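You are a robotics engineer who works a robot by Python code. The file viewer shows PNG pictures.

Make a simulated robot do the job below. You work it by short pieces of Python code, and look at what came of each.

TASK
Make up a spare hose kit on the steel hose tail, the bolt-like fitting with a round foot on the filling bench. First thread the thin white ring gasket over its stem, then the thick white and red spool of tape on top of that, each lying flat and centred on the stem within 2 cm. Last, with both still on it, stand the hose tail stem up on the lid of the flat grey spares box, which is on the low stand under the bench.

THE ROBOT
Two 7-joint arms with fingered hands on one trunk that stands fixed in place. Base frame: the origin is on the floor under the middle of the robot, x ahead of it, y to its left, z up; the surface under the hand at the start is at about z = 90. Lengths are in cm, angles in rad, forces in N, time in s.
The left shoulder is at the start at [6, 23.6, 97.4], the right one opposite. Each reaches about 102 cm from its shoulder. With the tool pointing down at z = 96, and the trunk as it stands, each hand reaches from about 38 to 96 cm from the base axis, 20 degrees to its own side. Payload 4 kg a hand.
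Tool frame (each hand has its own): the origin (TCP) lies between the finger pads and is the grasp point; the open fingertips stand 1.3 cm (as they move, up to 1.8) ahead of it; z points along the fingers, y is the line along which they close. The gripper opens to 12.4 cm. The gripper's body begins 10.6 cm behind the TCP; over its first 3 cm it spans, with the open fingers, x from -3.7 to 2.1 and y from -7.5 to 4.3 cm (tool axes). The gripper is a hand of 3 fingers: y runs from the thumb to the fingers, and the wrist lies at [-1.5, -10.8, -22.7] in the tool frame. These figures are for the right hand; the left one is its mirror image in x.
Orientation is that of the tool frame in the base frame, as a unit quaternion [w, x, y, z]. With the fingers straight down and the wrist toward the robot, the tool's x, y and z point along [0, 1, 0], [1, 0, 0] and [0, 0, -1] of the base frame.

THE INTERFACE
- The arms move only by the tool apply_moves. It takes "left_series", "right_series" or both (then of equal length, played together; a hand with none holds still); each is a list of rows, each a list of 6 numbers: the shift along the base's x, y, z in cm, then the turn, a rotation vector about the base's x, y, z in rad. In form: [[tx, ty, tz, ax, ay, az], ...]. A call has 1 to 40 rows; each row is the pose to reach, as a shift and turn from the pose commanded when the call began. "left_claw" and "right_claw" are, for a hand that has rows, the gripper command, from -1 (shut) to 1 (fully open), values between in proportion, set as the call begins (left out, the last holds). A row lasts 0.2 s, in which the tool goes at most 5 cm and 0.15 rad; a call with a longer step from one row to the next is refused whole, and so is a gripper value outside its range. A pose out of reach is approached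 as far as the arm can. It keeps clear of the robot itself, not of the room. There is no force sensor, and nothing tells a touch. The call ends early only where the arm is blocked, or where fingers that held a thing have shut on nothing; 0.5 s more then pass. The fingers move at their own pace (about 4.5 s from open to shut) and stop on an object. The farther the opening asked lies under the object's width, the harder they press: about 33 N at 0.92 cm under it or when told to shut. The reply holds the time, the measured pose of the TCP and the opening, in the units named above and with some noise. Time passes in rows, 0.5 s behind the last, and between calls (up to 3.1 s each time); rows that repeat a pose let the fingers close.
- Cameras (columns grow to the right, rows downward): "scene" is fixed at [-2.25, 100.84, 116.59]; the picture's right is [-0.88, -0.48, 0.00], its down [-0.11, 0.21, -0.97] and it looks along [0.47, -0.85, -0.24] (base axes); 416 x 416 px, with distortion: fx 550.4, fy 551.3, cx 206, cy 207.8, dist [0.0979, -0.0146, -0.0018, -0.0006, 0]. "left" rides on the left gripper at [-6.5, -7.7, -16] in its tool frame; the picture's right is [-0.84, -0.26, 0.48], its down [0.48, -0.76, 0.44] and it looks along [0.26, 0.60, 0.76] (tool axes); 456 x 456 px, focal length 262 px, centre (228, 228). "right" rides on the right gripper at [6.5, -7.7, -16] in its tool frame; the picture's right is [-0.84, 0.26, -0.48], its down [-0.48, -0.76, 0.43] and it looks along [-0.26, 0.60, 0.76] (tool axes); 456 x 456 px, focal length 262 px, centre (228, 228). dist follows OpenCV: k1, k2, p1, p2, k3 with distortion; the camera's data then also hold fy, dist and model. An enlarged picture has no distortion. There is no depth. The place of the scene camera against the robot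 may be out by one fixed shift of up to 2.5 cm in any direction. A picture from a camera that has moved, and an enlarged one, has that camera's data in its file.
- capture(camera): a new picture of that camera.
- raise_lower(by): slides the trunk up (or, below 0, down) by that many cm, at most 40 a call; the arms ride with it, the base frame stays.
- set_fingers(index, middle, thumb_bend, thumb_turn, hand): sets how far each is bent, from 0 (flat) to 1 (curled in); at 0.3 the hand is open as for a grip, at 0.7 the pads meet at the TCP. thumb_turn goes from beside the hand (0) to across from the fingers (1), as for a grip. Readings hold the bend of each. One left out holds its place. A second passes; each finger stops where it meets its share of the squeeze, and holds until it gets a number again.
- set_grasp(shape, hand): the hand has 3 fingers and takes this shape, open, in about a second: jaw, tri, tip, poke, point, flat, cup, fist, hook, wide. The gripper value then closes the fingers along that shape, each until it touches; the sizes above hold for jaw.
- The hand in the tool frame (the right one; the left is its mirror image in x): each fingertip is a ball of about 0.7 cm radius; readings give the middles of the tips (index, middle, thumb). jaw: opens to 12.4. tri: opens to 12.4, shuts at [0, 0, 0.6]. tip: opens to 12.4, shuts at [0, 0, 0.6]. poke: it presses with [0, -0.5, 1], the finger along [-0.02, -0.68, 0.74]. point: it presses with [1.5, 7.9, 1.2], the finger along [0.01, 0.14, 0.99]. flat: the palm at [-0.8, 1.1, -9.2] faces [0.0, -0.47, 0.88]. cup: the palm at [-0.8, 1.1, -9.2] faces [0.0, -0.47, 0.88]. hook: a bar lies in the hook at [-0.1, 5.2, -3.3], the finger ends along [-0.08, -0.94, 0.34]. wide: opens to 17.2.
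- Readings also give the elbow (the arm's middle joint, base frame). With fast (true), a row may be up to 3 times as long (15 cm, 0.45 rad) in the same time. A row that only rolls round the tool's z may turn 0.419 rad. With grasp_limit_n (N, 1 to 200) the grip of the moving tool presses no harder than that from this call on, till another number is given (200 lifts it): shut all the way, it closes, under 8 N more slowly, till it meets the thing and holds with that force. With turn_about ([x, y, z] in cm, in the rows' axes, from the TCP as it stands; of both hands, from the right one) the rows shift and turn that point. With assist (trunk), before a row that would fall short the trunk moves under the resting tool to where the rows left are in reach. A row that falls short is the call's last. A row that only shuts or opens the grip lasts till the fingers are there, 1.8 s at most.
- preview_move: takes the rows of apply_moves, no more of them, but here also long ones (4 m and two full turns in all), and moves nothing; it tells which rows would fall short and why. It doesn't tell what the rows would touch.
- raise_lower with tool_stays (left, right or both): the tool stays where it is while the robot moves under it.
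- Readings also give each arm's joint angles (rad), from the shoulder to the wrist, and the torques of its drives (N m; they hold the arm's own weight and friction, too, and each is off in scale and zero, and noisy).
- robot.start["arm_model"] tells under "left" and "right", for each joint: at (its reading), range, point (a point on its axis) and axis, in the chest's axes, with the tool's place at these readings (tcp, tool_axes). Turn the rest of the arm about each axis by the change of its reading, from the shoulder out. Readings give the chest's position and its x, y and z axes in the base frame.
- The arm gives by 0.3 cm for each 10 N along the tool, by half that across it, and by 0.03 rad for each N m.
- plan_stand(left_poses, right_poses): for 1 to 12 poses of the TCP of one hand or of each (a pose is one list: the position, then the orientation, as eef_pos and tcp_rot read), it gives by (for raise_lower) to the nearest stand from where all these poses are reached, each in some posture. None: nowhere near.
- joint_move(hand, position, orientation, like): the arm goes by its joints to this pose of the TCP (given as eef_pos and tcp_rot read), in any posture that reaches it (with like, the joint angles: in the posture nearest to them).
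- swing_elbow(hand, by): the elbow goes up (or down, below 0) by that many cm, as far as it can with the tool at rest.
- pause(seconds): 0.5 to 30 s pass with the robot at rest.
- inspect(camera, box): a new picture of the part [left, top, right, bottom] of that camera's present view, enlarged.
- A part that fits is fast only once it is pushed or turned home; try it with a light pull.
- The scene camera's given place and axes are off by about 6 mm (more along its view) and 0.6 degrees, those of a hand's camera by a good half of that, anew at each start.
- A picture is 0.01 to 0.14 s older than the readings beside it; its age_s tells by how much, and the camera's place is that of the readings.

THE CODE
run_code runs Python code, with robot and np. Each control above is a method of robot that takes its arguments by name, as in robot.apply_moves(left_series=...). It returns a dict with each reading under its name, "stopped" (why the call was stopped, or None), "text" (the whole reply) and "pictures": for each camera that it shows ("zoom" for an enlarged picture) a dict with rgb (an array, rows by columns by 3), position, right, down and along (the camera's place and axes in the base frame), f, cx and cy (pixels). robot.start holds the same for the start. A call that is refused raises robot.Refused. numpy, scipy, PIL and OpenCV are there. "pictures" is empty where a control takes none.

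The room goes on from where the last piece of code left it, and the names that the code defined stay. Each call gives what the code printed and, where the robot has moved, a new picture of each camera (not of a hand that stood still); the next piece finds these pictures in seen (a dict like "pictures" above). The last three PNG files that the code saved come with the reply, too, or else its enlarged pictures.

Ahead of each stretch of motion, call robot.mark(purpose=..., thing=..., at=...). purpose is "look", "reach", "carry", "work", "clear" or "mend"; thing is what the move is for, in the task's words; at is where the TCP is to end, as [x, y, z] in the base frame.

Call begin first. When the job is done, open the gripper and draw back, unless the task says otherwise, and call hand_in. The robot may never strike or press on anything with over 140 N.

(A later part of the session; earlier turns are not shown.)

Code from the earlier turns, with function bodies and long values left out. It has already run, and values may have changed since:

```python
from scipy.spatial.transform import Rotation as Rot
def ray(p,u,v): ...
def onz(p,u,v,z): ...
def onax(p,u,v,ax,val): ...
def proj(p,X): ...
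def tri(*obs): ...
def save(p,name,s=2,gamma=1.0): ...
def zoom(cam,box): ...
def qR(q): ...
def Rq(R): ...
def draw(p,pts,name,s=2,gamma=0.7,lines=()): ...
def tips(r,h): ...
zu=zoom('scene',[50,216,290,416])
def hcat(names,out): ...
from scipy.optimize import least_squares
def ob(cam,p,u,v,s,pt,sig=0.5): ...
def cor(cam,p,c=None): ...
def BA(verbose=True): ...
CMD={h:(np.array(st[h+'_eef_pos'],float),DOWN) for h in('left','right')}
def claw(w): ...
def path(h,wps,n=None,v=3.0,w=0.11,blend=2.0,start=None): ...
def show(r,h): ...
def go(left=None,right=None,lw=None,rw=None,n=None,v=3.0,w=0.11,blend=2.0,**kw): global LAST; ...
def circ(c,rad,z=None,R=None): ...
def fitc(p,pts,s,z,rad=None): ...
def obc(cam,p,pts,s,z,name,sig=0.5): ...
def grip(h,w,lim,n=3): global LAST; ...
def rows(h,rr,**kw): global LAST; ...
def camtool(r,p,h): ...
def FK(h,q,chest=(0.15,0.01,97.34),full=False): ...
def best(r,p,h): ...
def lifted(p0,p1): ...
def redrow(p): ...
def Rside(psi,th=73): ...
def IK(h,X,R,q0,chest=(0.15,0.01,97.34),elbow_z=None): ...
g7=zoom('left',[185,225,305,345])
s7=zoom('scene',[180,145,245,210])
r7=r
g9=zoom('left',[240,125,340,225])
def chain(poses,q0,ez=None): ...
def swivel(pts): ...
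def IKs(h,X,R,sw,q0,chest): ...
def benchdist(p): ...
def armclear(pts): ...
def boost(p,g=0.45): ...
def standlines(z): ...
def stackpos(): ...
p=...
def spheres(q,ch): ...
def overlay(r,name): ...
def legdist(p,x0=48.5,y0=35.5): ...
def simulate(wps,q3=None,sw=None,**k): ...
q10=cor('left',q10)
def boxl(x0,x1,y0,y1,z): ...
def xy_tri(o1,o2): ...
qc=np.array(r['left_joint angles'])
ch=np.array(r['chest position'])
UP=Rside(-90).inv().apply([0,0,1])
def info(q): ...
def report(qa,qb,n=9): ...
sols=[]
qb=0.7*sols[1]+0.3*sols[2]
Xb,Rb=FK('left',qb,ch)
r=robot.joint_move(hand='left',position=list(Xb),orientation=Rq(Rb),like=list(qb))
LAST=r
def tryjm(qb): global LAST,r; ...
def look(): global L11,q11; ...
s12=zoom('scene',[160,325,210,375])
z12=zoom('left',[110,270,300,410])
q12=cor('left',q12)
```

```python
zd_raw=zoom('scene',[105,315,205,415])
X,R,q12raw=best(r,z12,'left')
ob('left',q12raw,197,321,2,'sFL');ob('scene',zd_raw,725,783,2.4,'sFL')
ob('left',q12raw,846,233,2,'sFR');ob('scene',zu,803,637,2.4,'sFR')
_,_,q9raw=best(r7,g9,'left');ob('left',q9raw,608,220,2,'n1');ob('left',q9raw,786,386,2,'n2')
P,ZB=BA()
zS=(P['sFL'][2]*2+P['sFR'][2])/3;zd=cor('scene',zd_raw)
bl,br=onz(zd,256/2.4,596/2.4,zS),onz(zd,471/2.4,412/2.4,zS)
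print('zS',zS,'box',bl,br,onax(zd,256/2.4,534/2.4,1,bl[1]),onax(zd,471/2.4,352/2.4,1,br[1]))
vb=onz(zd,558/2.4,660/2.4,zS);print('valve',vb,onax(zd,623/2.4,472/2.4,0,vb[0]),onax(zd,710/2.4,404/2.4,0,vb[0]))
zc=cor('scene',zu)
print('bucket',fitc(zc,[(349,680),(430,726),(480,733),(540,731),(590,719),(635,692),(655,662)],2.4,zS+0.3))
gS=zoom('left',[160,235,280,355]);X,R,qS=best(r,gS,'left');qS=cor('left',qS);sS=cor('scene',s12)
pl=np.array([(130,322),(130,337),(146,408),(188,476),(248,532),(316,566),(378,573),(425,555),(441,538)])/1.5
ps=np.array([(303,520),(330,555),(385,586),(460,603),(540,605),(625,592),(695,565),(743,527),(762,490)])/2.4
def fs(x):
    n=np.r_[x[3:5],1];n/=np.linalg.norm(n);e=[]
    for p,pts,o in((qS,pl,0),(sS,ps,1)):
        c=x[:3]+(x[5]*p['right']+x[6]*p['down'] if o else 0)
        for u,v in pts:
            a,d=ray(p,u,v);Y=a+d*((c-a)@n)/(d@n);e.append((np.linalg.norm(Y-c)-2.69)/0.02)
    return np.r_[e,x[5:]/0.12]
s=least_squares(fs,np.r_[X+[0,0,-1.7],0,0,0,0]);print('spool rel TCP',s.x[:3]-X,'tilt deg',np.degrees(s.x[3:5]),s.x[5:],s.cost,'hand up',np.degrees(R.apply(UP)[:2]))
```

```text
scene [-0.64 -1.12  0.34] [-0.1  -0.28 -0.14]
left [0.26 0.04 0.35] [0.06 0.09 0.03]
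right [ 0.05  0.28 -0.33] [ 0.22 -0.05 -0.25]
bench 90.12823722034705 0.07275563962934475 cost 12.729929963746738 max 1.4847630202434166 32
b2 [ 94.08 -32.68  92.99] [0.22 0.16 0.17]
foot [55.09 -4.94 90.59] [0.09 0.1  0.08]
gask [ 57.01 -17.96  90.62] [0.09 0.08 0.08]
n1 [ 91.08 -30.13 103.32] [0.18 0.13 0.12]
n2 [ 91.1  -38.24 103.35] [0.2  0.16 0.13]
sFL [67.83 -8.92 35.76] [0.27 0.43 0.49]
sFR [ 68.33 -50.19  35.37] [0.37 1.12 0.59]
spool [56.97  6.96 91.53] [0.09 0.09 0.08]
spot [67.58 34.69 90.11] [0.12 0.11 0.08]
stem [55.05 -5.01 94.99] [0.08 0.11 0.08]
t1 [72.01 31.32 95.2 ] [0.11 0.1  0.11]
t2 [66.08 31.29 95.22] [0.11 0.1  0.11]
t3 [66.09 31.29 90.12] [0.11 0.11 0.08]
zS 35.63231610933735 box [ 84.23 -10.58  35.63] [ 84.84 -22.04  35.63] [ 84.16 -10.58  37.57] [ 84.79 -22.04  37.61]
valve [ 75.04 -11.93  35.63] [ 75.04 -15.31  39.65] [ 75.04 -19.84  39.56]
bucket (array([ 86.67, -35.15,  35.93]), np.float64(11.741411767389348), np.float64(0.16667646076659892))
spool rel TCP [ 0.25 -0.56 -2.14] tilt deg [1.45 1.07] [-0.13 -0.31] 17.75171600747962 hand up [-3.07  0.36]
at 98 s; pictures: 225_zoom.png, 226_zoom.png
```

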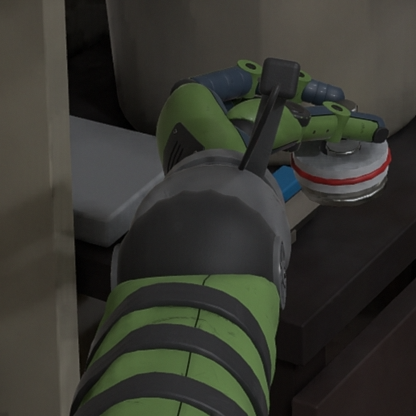

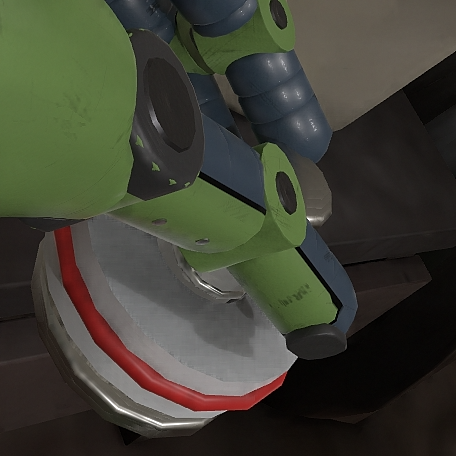

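```python
X7,R7,_=best(r7,g7,'left');sc7=cor('scene',s7)
ax=np.array([0,0.603,0.798]);Wt=np.array([1.5,-10.8,-22.7])
Rc=Rot.align_vectors([ax],[[0,0,1]])[0]
draw(sc7,[],'a.png',2.4,lines=[R7.apply(circ(Wt+ax*t,rad,R=Rc))+X7 for t,rad in [(7,3.6),(9.5,3.6)]])
n=np.r_[s.x[3:5],1];Rnow=CMD['left'][1]
def Rhold(psi,extra=0):
    R0=Rot.from_rotvec([np.radians(extra),-np.radians(1.0),0])*Rnow;z=R0.apply([0,0,1])
    return Rot.from_rotvec([0,0,np.radians(psi)-np.arctan2(z[1],z[0])])*R0
RP=Rhold(-27,3);PL=np.array([88.3,-17.0,41.6])
for t in (7,9.5):
    C=RP.apply(circ(Wt+ax*t,3.6,R=Rc))+PL;print(C[C[:,2].argmin()])
w2=[([68,-3,53],Rhold(-72,1)),([76,-14.5,48],Rhold(-36,3)),([84.5,-17,46.2],RP),([88.3,-17,44.0],RP)]
L=path('left',w2,v=2.2,w=0.09,blend=3)[0];q=np.array(r['left_joint angles'])
for x in L:
    X=CMD['left'][0]+x[:3];R=Rot.from_rotvec(x[3:])*CMD['left'][1];q,e=IK('left',X,R,q,ch);C,rad=spheres(q,ch)
    pier=np.hypot(np.maximum(84.3-C[:,0],0),np.maximum(np.maximum(-8-C[:,1],C[:,1]+5),0))-rad
    buck=np.hypot(C[:,0]-86.7,C[:,1]+35.2)-(11.8+(C[:,2]-35)*0.08)-rad
    pts=FK('left',q,ch,True)[2]
    print(X.round(1),q,'elb',pts[3].round(0),'bench',(benchdist(C)-rad).min().round(1),'pier',pier.min().round(1),'bucket',buck.min().round(1))
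print(robot.preview_move(left_series=L.tolist())['text'])
```

```text
[ 69.61 -15.32  42.24]
[ 72.   -14.84  41.64]
[60.3 -0.8 55.4] [ 0.94  1.36  1.31  2.03  1.45 -0.19 -1.77] elb [32. 54. 61.] bench 16.1 pier 18.7 bucket 26.6
[60.8 -0.9 55.3] [ 0.96  1.43  1.36  2.03  1.3  -0.27 -1.66] elb [32. 53. 58.] bench 16.2 pier 18.4 bucket 26.2
[61.5 -1.1 55. ] [ 0.96  1.51  1.41  2.04  1.15 -0.35 -1.57] elb [32. 53. 55.] bench 16.4 pier 17.8 bucket 25.6
[62.4 -1.4 54.8] [ 0.96  1.59  1.45  2.05  1.01 -0.45 -1.48] elb [32. 52. 52.] bench 16.7 pier 17.2 bucket 24.9
[63.5 -1.7 54.4] [ 0.96  1.68  1.49  2.06  0.86 -0.55 -1.4 ] elb [32. 50. 50.] bench 17.0 pier 16.3 bucket 24.0
[64.8 -2.1 54. ] [ 0.94  1.76  1.52  2.07  0.71 -0.65 -1.33] elb [32. 48. 47.] bench 17.4 pier 15.3 bucket 23.0
[66.2 -2.7 53.5] [ 0.92  1.84  1.55  2.07  0.57 -0.74 -1.26] elb [33. 46. 45.] bench 17.8 pier 14.1 bucket 21.9
[67.4 -3.4 53. ] [ 0.88  1.9   1.56  2.07  0.44 -0.83 -1.2 ] elb [33. 44. 43.] bench 18.3 pier 12.8 bucket 20.6
[68.6 -4.4 52.5] [ 0.84  1.96  1.57  2.06  0.31 -0.92 -1.15] elb [34. 41. 41.] bench 18.8 pier 11.7 bucket 19.2
[69.8 -5.7 51.9] [ 0.78  2.02  1.57  2.04  0.18 -1.01 -1.1 ] elb [34. 39. 40.] bench 19.3 pier 10.6 bucket 17.6
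[70.8 -7.1 51.2] [ 0.72  2.06  1.57  2.    0.06 -1.09 -1.03] elb [35. 36. 40.] bench 19.9 pier 9.6 bucket 15.9
[71.9 -8.6 50.6] [ 0.65  2.06  1.55  1.96 -0.05 -1.17 -0.93] elb [36. 34. 40.] bench 20.5 pier 8.7 bucket 14.1
[ 73.  -10.1  49.9] [ 0.58  2.06  1.53  1.9  -0.13 -1.25 -0.84] elb [38. 32. 41.] bench 21.1 pier 7.9 bucket 12.4
[ 74.1 -11.6  49.3] [ 0.5   2.06  1.52  1.83 -0.19 -1.33 -0.77] elb [39. 29. 42.] bench 21.7 pier 7.0 bucket 10.7
[ 75.3 -12.9  48.6] [ 0.42  2.06  1.51  1.75 -0.24 -1.39 -0.7 ] elb [40. 27. 43.] bench 22.3 pier 6.2 bucket 9.0
[ 76.7 -14.1  48.1] [ 0.34  2.06  1.52  1.65 -0.27 -1.43 -0.65] elb [40. 25. 44.] bench 22.8 pier 5.4 bucket 7.4
[ 78.3 -14.9  47.6] [ 0.28  2.06  1.53  1.56 -0.29 -1.44 -0.61] elb [41. 22. 45.] bench 23.3 pier 4.6 bucket 6.0
[ 80.1 -15.6  47.1] [ 0.22  2.06  1.55  1.45 -0.3  -1.44 -0.58] elb [41. 21. 45.] bench 23.7 pier 3.6 bucket 4.8
[ 82.  -16.2  46.6] [ 0.16  2.05  1.57  1.35 -0.31 -1.42 -0.55] elb [41. 19. 46.] bench 24.2 pier 2.5 bucket 3.8
[ 83.8 -16.6  46.1] [ 0.11  2.05  1.59  1.24 -0.31 -1.38 -0.51] elb [42. 17. 47.] bench 24.8 pier 1.7 bucket 3.1
[ 85.3 -16.8  45.5] [ 0.07  2.04  1.6   1.16 -0.31 -1.35 -0.49] elb [42. 16. 48.] bench 25.4 pier 1.5 bucket 2.8
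[ 86.5 -16.9  44.9] [ 0.04  2.04  1.61  1.08 -0.31 -1.31 -0.47] elb [42. 15. 48.] bench 25.9 pier 1.6 bucket 2.6
[ 87.4 -17.   44.5] [ 0.02  2.04  1.61  1.03 -0.31 -1.28 -0.45] elb [42. 14. 49.] bench 26.4 pier 1.3 bucket 2.6
[ 88.  -17.   44.2] [ 0.    2.03  1.61  0.99 -0.31 -1.26 -0.44] elb [42. 14. 49.] bench 26.7 pier 0.9 bucket 2.7
[ 88.3 -17.   44. ] [-0.01  2.03  1.62  0.97 -0.31 -1.25 -0.44] elb [42. 14. 49.] bench 26.8 pier 0.7 bucket 2.7
every row is in reach
left fingertips at the last pose, as now bent (base frame): [[89.6, -16.2, 44.7], [89.1, -15.8, 43.1], [88.2, -18.7, 43.6]]
at 100 s; pictures: scene, a.png
```

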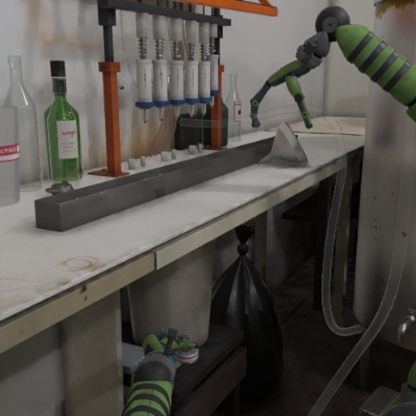

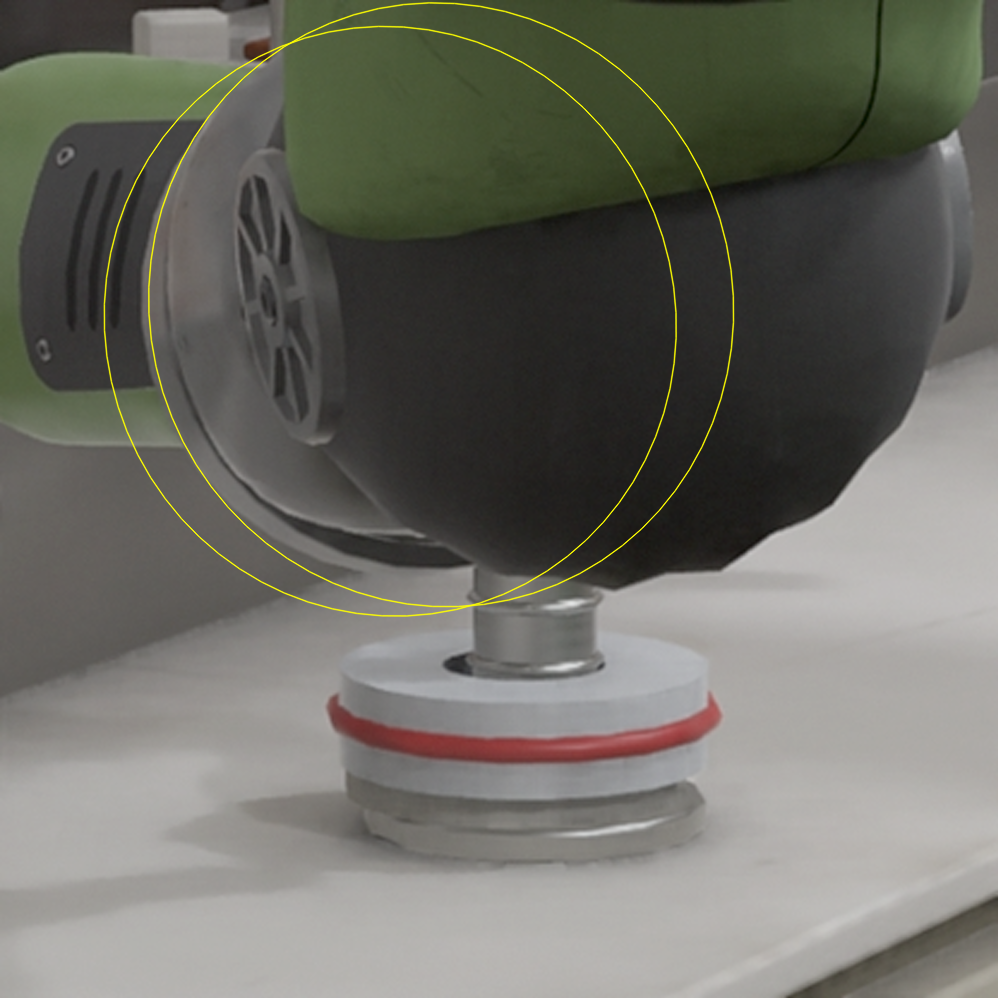

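```python
RP=Rhold(-25,1.5)
w2=[([68.5,-4,53],Rhold(-74,0.5)),([76,-15,48.3],Rhold(-36,1.5)),([83,-17.5,46.3],RP)]
L=path('left',w2,v=2.2,w=0.09,blend=3)[0]
pv=robot.preview_move(left_series=L.tolist())['text'];print(pv)
if 'every row' in pv:
    r=go(left=w2,v=2.2,w=0.09,blend=3);look()
```

```text
every row is in reach
left fingertips at the last pose, as now bent (base frame): [[84.2, -16.7, 47.0], [83.8, -16.3, 45.4], [83.0, -19.3, 45.9]]
t 107.0 stopped None
left pos [ 83.16 -17.43  46.08] err [ 0.16  0.07 -0.22] roterr deg [0.17 0.13 0.03] w 1.42
 tips tool [[-0.75, 1.39, 0.53], [0.96, 1.52, 0.5], [0.12, -1.59, 0.77]] 
 tips base [[84.43, -16.55, 46.71], [84.01, -16.08, 45.11], [83.09, -19.14, 45.61]]
 q [0.012, 1.82, 1.232, 1.203, -0.016, -1.497, -0.206] tau [-9.64, -26.73, 9.0, 1.67, -1.25, 0.05, 0.02] elbow [44.29, 16.78, 54.8] chest [0.2, -0.03, 64.14]
[ 131.33  339.14 5443.  ]
at 108 s; pictures: scene, left, c.png, a.png, b.png
```

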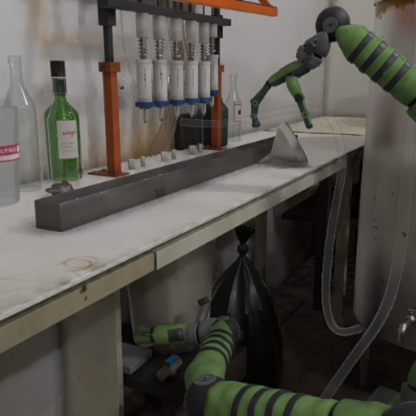

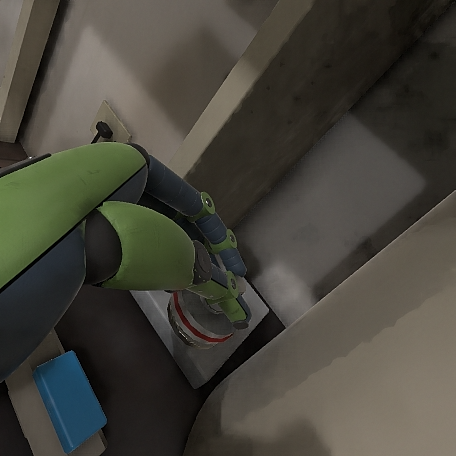

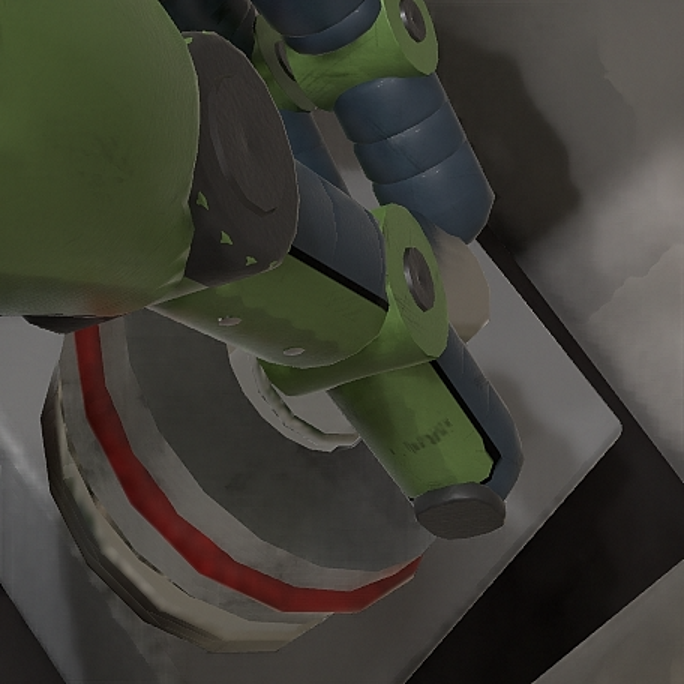

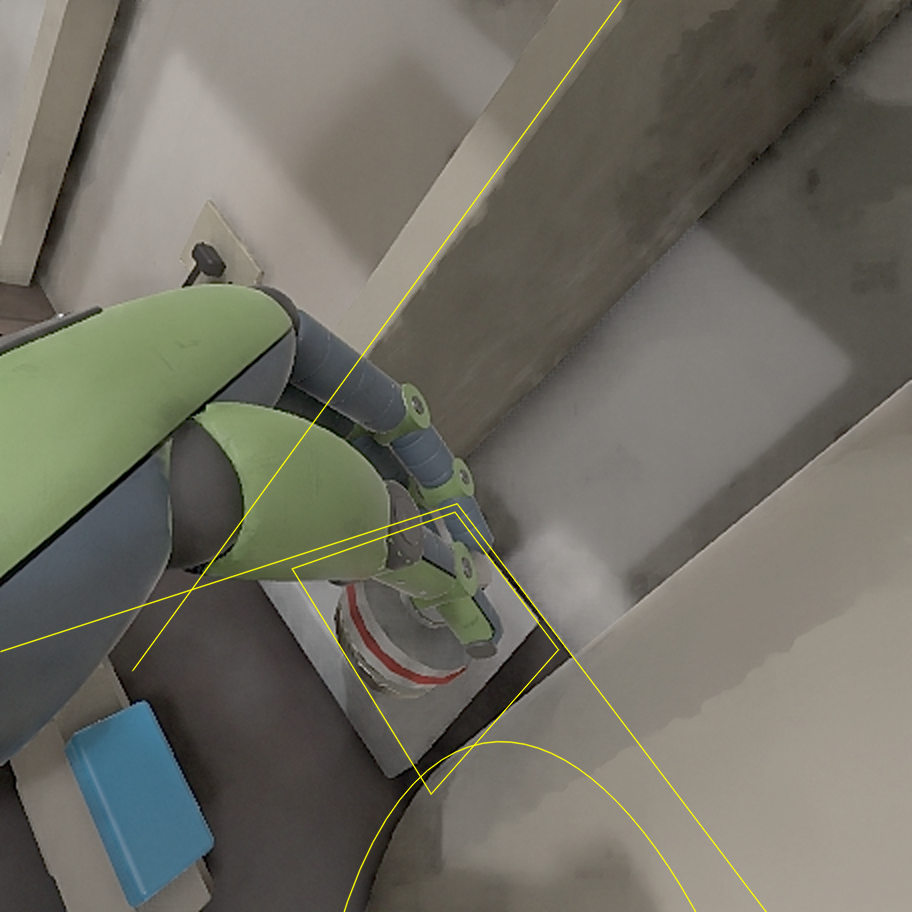

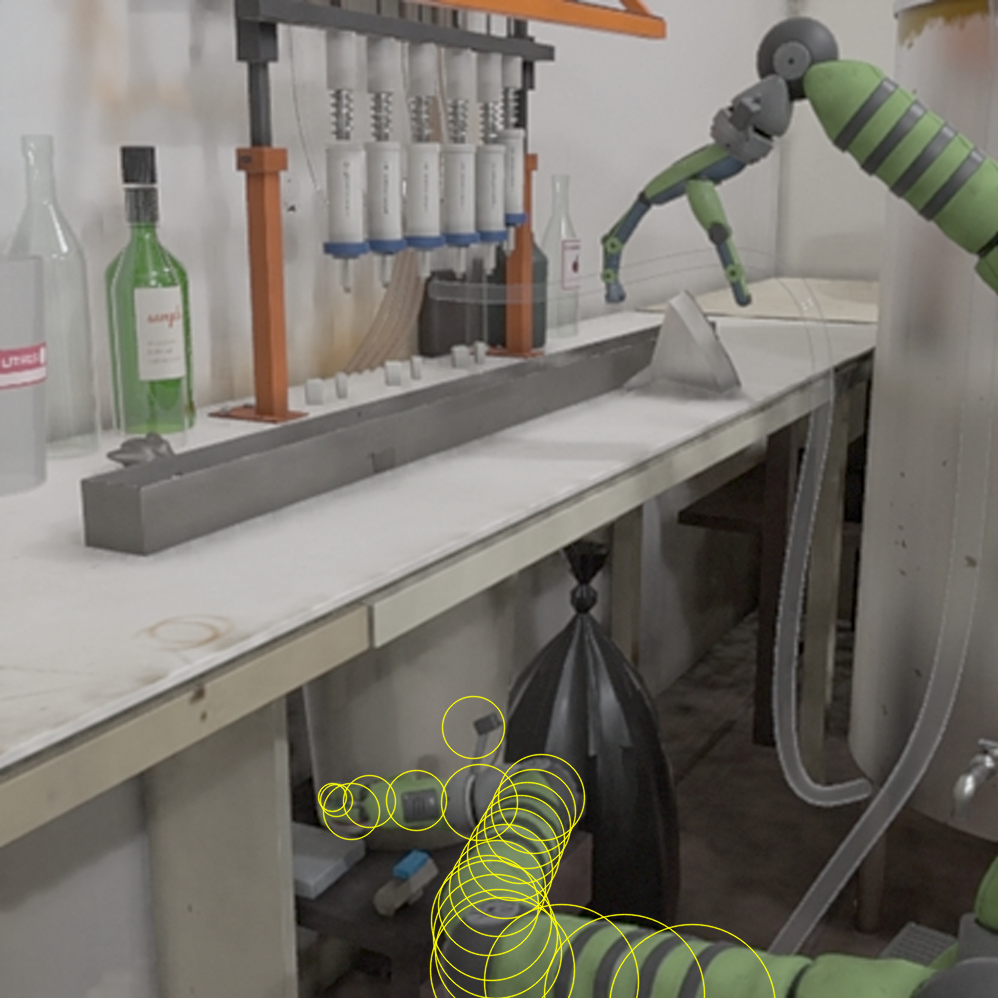

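```python
r13=r
z13=zoom('left',[165,335,235,405]);save(z13,'a.png',2,0.55)
z14=zoom('left',[10,336,130,456]);save(z14,'b.png',2,0.55)
s13=zoom('scene',[118,312,188,382]);X,R,_=best(r,z13,'left');draw(cor('scene',s13),R.apply(r['left_fingertips'])+X,'c.png',2.4,0.5)
```

```text
at 111 s; pictures: a.png, b.png, c.png
```

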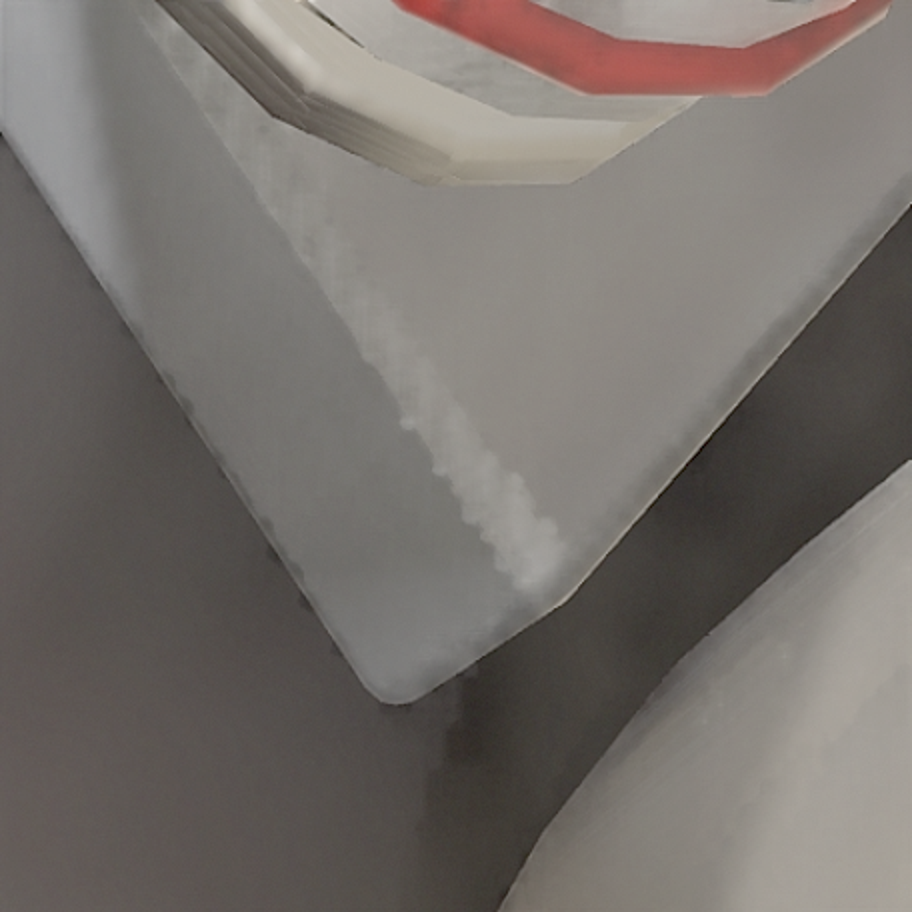

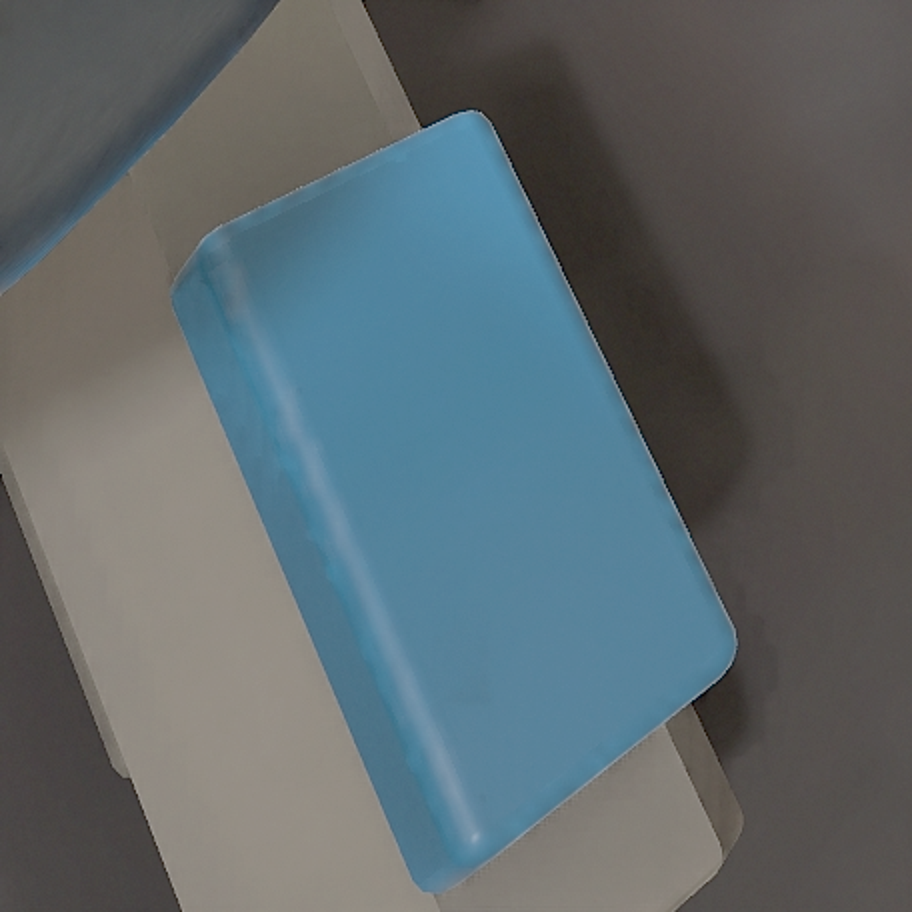

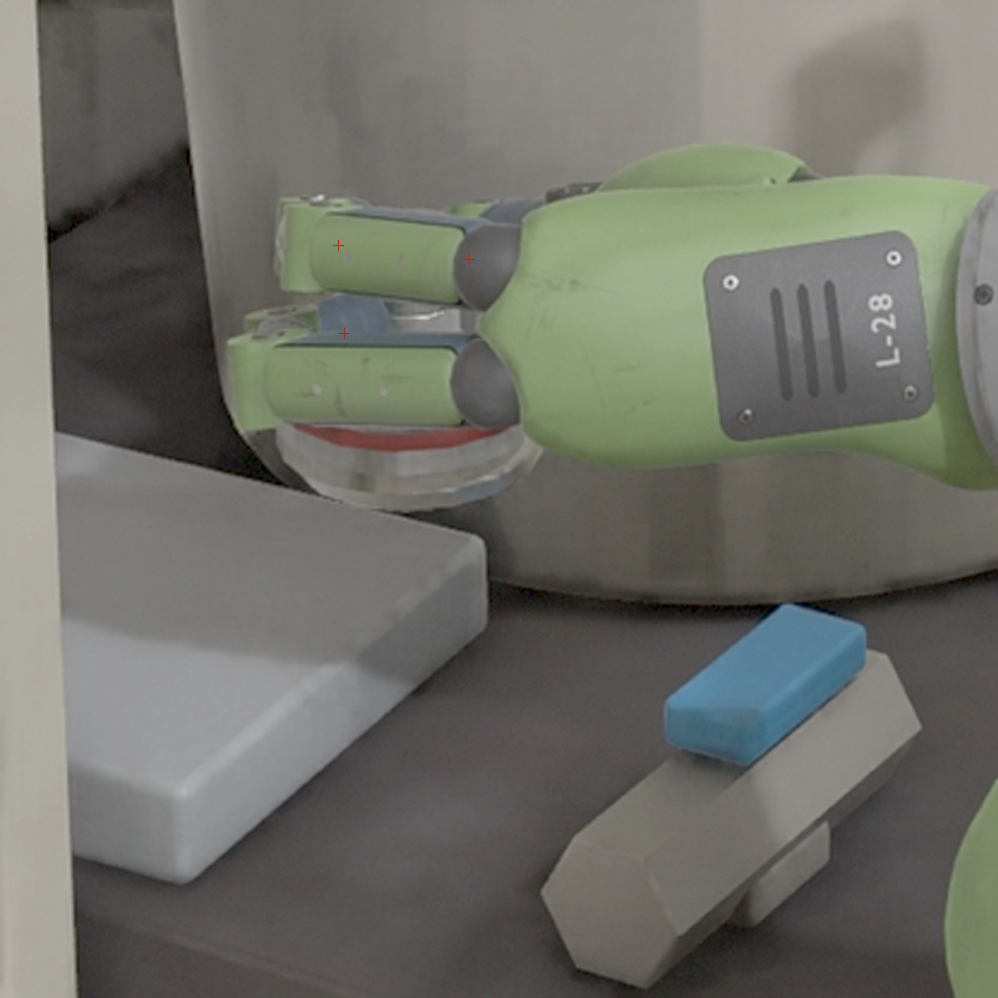

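```python
X,R,a13=best(r,z13,'left');_,_,a14=best(r,z14,'left');a13=cor('left',a13);a14=cor('left',a14);sc=cor('scene',s13)
T1,e=tri((a13,553/2,605/2),(sc,486/2.4,535/2.4));print('lid FR',T1,e)
print('box FR bottom',tri((a13,388/2,712/2),(sc,488/2.4,627/2.4)))
for a,b in [((478,104),(665,700)),((212,230),(750,725)),((742,660),(789,601)),((478,858),(866,626))]: print('valve',tri((a14,a[0]/2,a[1]/2),(sc,b[0]/2.4,b[1]/2.4)))
zL=T1[2]
print('lid FL',onz(sc,180/2.4,792/2.4,zL),'lid BR',onz(q11,540/2,620/2,zL))
print('pier',xy_tri((q11,480/2,218/2),(sc,57/2.4,450/2.4)))
pl=np.array([(152,0),(272,116),(425,184),(572,183),(695,100)])/2;ps=np.array([(280,455),(305,485),(345,503),(400,511),(460,508),(510,490),(540,460)])/2.4
for z in (41.6,41.9,42.2): print(z,fitc(a13,pl,1,z,2.42)[0]-X,fitc(sc,ps,1,z,2.42)[0]-X)
for tg,psi in [((89,-16.8,42.4),-23),((90,-16.8,42.4),-22),((91,-16.8,42.4),-22)]:
    q,e=IK('left',np.array(tg),Rhold(psi,1.5),np.array(r['left_joint angles']),ch);C,rad=spheres(q,ch)
    print(tg,q,(np.hypot(np.maximum(84.6-C[:,0],0),np.maximum(np.maximum(-8.1-C[:,1],C[:,1]+5),0))-rad)[:5])
```

```text
lid FR [ 84.67 -21.84  37.81] [0.03735507044456242, 0.03735507044456057]
box FR bottom (array([ 84.74, -21.86,  35.73]), [0.031090622144031684, 0.031090622144038828])
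valve (array([ 75.79, -15.03,  39.83]), [0.01686554932655226, 0.016865549326554225])
valve (array([ 73.93, -15.05,  39.82]), [0.08356958920037943, 0.08356958920037075])
valve (array([ 75.76, -19.46,  39.84]), [0.024524095543308023, 0.024524095543322705])
valve (array([ 73.95, -19.42,  39.81]), [0.043485146335866566, 0.043485146335875795])
lid FL [ 84.09 -10.45  37.81] lid BR [ 99.43 -21.07  37.81]
pier [85.07 -8.29]
41.6 [ 0.53 -0.09 -4.53] [ 0.65 -0.7  -4.53]
41.9 [ 0.26 -0.08 -4.23] [ 0.32 -0.24 -4.23]
42.2 [-0.01 -0.07 -3.93] [-0.01  0.22 -3.93]
(89, -16.8, 42.4) [-0.1   1.88  1.24  0.84 -0.03 -1.29 -0.16] [5.18 3.65 1.5  0.83 5.53]
(90, -16.8, 42.4) [-0.14  1.89  1.25  0.74 -0.02 -1.25 -0.15] [5.17 3.64 1.53 0.38 4.88]
(91, -16.8, 42.4) [-0.18  1.9   1.25  0.66 -0.01 -1.2  -0.15] [5.17 3.64 1.53 0.01 4.11]
at 111 s; pictures: none, as the robot has not moved
```

```python
RP=Rhold(-23,0.7)
robot.mark(purpose='carry',thing='steel hose tail with gasket and spool',at=[89.8,-17.0,41.95])
w3=[([88.9,-17.1,44.4],RP),[89.65,-17.05,43.3],[89.65,-17.05,42.13]]
L=path('left',w3,n=11,blend=0.7)[0]
pv=robot.preview_move(left_series=L.tolist())['text'];print(pv)
gP0=zoom('left',[160,235,280,355])
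if 'every row' in pv:
    r=go(left=w3,n=11,blend=0.7)
    gP1=zoom('left',[160,235,280,355]);save(np.hstack([gP0['rgb'],gP1['rgb']]),'a.png',1.8,0.55)
    s14=zoom('scene',[112,312,182,382]);save(s14,'c.png',2.4,0.5)
```

```text
every row is in reach
left fingertips at the last pose, as now bent (base frame): [[90.9, -16.2, 42.9], [90.4, -15.8, 41.1], [89.7, -18.8, 41.8]]
t 113.2 stopped None
left pos [ 89.74 -17.04  42.19] err [0.09 0.01 0.06] roterr deg [ 0.34 -0.14 -0.05] w 1.44
 tips tool [[-0.87, 1.26, 0.52], [0.96, 1.52, 0.5], [0.01, -1.54, 0.85]] 
 tips base [[90.93, -16.26, 42.95], [90.56, -15.66, 41.24], [89.85, -18.75, 41.8]]
 q [-0.127, 1.885, 1.216, 0.777, -0.024, -1.255, -0.129] tau [-10.6, -28.85, 6.16, 0.84, -1.19, -0.13, 0.07] elbow [42.46, 11.07, 54.29] chest [0.2, -0.04, 64.14]
at 114 s; pictures: scene, left, a.png, c.png
```

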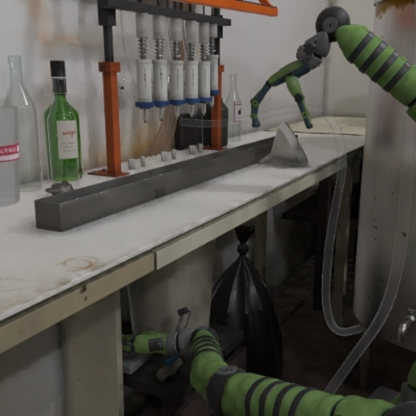

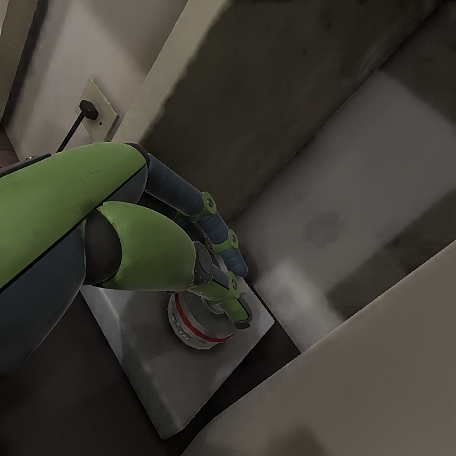

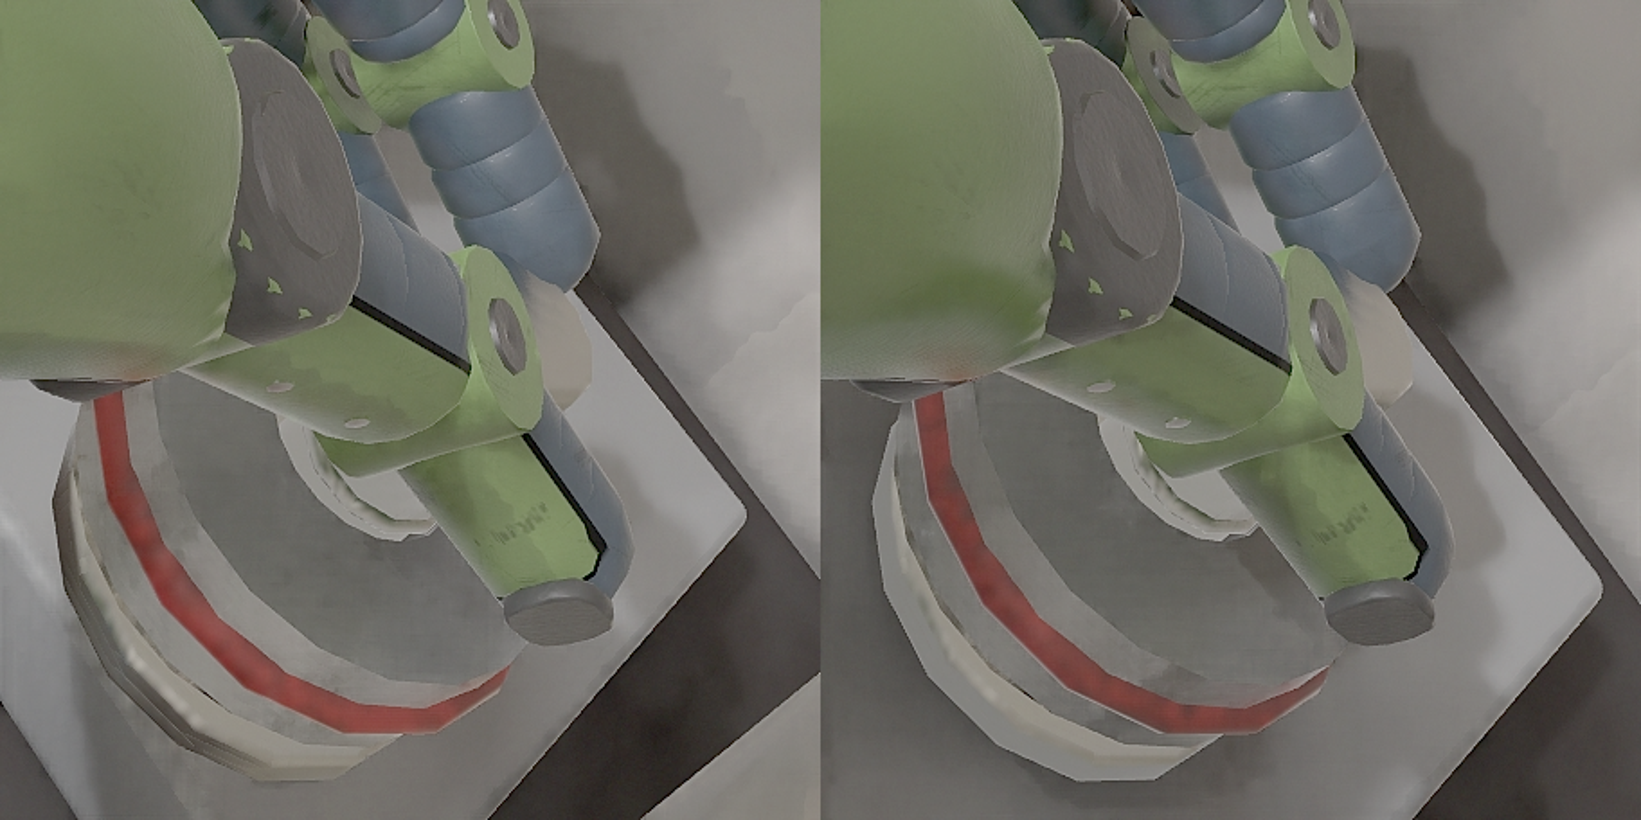

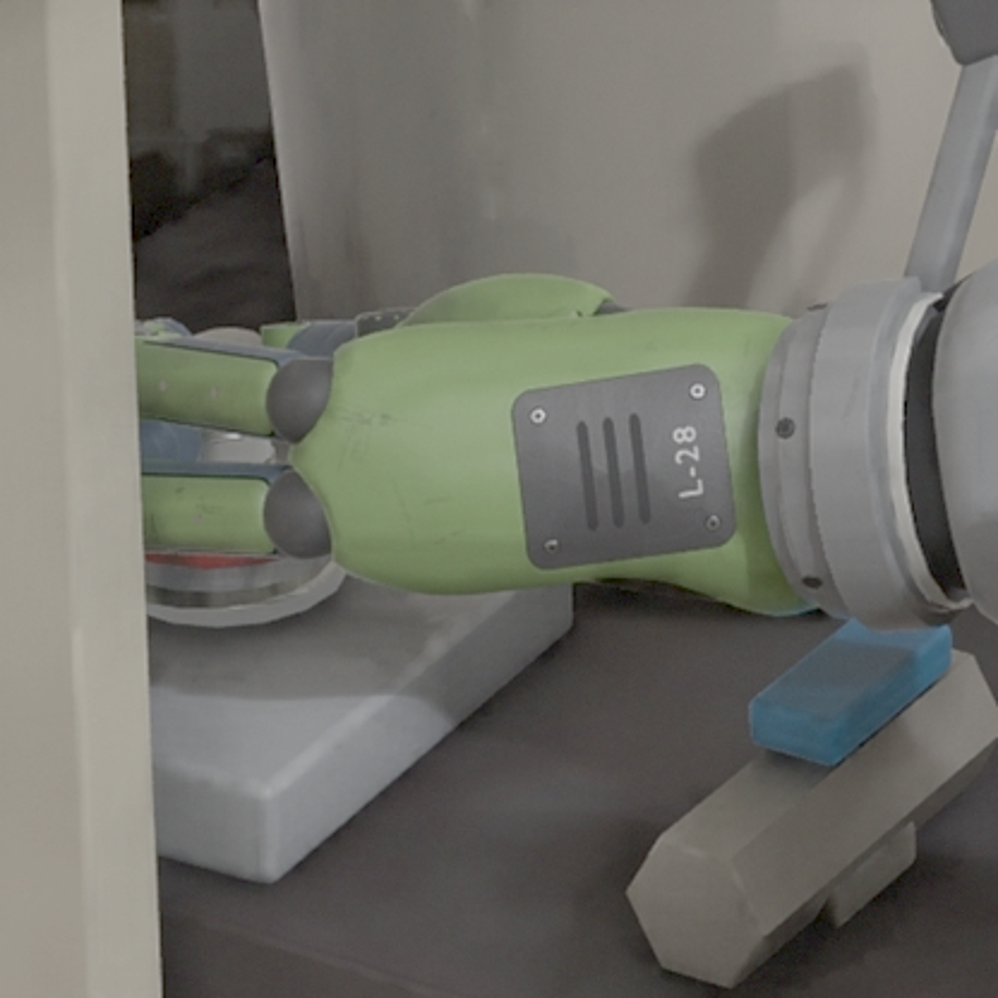

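```python
r=rows('left',[[0,0,-0.2],[0,0,-0.36]])
gP2=zoom('left',[160,235,280,355]);save(np.hstack([gP1['rgb'],gP2['rgb']]),'a.png',1.8,0.55)
s15=zoom('scene',[112,312,182,382]);save(s15,'c.png',2.4,0.5)
```

```text
t 116.7 stopped None
left pos [ 89.72 -17.03  41.88] err [0.07 0.02 0.11] roterr deg [ 0.27 -0.13  0.04] w 1.54
 tips tool [[-0.81, 1.31, 0.59], [0.8, 1.37, 0.55], [-0.07, -1.6, 0.86]] 
 tips base [[90.98, -16.21, 42.56], [90.56, -15.83, 41.05], [89.84, -18.82, 41.56]]
 q [-0.133, 1.89, 1.215, 0.768, -0.026, -1.251, -0.124] tau [-9.0, -26.06, 5.36, 0.96, -0.71, 0.04, -0.07] elbow [42.26, 10.79, 54.32] chest [0.19, -0.04, 64.14]
at 117 s; pictures: scene, a.png, c.png
```

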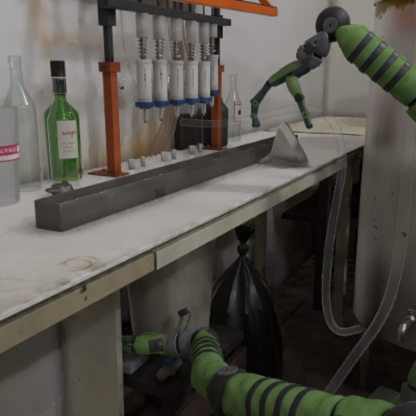

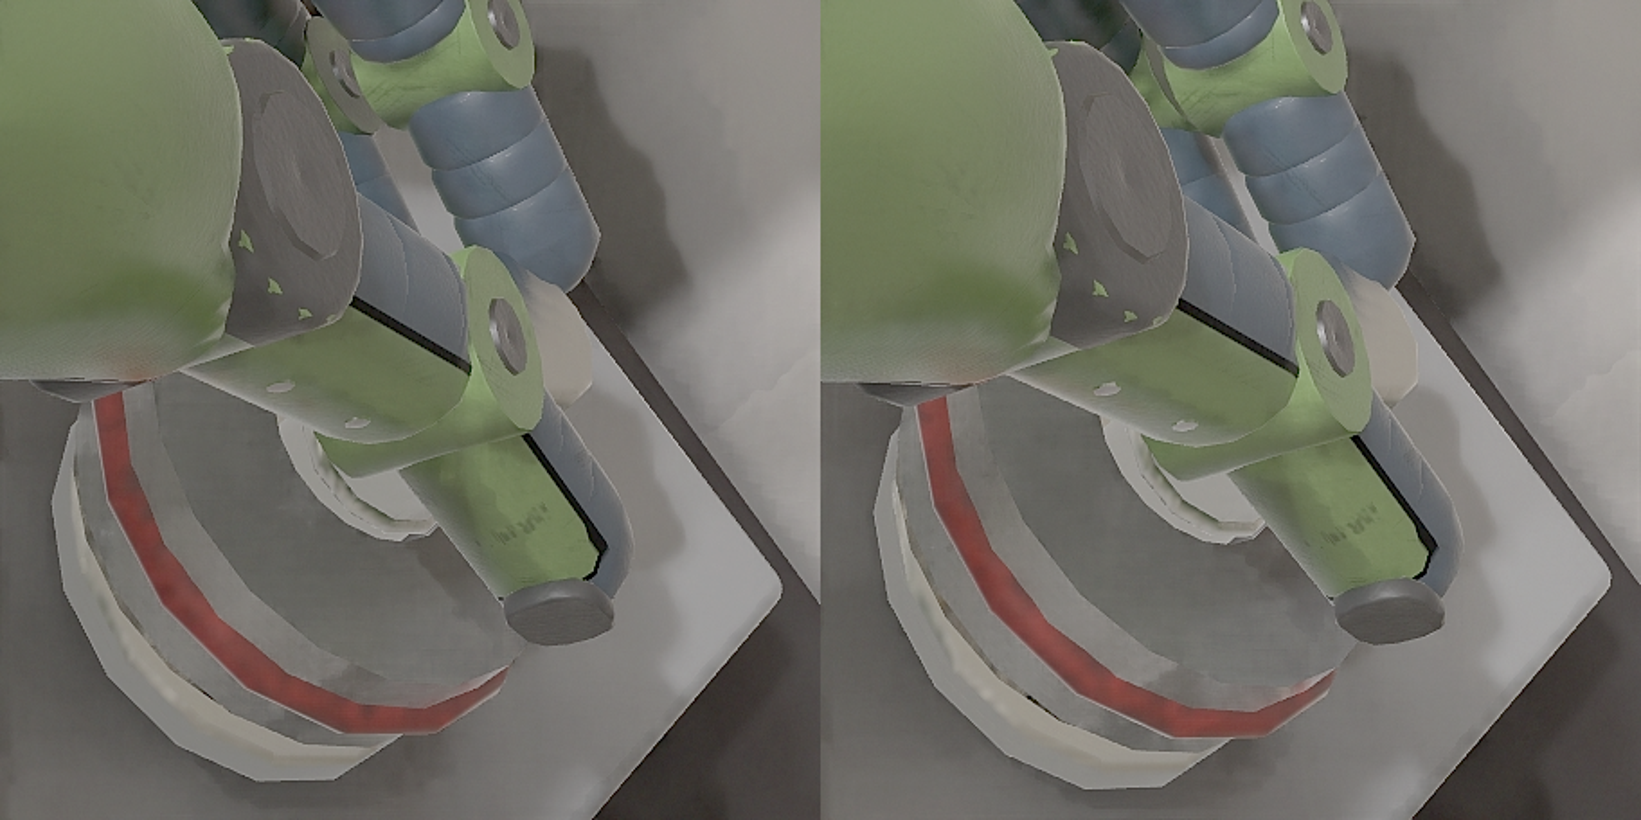

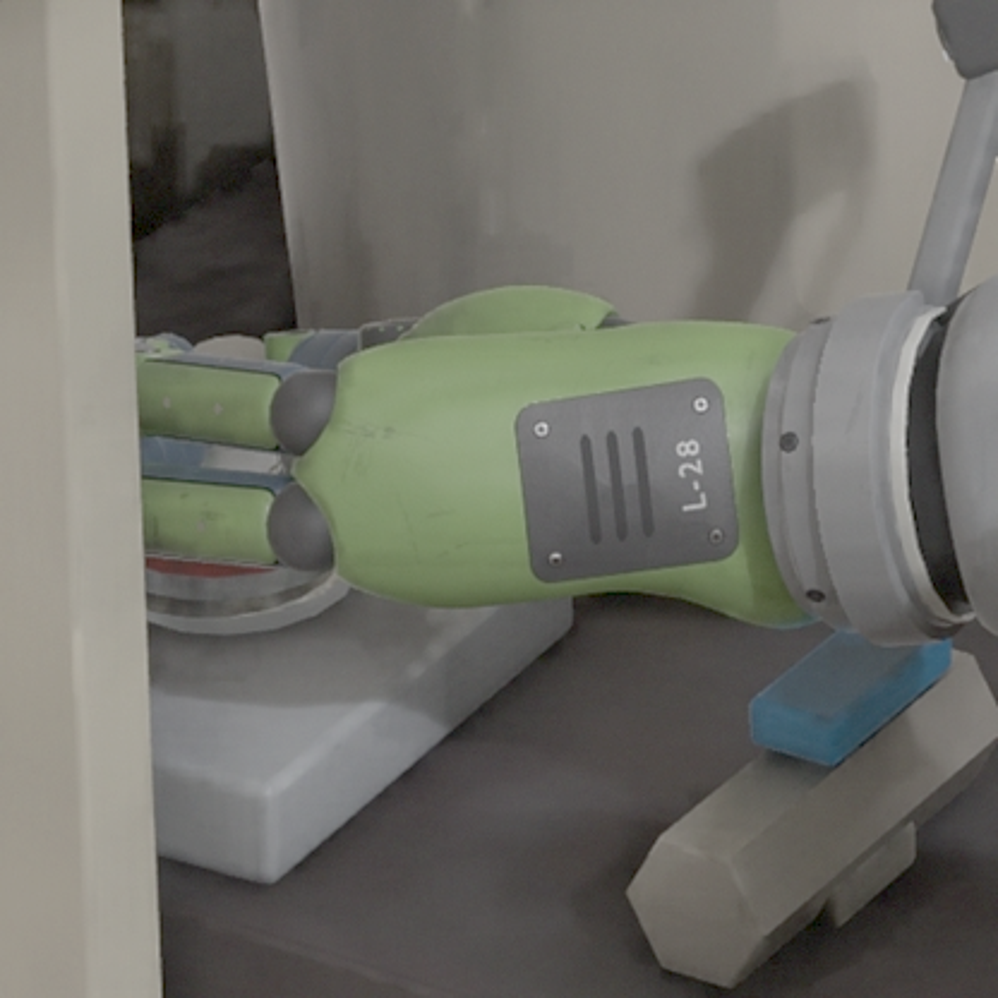

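```python
END=[66,-15,50]
robot.mark(purpose='clear',thing='steel hose tail with gasket and spool',at=END)
r=robot.apply_moves(left_series=[[0]*6]*2,left_claw=claw(4.2));LAST=r;show(r,'left')
save(zoom('left',[160,235,280,355]),'a.png',1.5,0.55)
if r['left_gripper_width']>3.6:
    c=CMD['left'][0]
    r=go(left=[c+[-2.0,0.3,2.6],c+[-9,0.6,5.0],END],v=2.4,blend=1.2)
    save(zoom('scene',[112,322,172,382]),'b.png',2.4,0.5)
    L15=zoom('left',[0,0,456,456]);save(L15,'c.png',2,0.55)
```

```text
t 119.0 stopped None
left pos [ 89.63 -17.14  41.65] err [-0.02 -0.09 -0.12] roterr deg [ 0.37 -0.09  0.13] w 4.11
 tips tool [[-0.78, 2.74, 0.53], [0.96, 2.82, 0.57], [0.01, -2.79, 0.73]] 
 tips base [[91.41, -14.99, 42.43], [91.04, -14.6, 40.78], [89.13, -19.94, 41.2]]
 q [-0.131, 1.892, 1.213, 0.766, -0.026, -1.251, -0.124] tau [-10.03, -28.36, 6.08, 0.98, -1.05, -0.13, 0.01] elbow [42.62, 10.71, 53.74] chest [0.2, -0.04, 64.14]
t 122.7 stopped None
left pos [ 65.83 -14.98  50.2 ] err [-0.17  0.02  0.2 ] roterr deg [ 0.18 -0.11 -0.03] w 4.11
 tips tool [[-0.78, 2.74, 0.53], [0.96, 2.82, 0.57], [0.01, -2.79, 0.73]] 
 tips base [[67.62, -12.83, 50.97], [67.24, -12.45, 49.32], [65.32, -17.78, 49.76]]
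 q [0.166, 1.916, 1.302, 1.812, -0.209, -2.011, -0.36] tau [-7.85, -19.26, 8.82, 2.73, -1.04, 0.25, 0.01] elbow [43.42, 20.83, 49.68] chest [0.11, -0.07, 64.01]
at 123 s; pictures: scene, left, a.png, b.png, c.png
```

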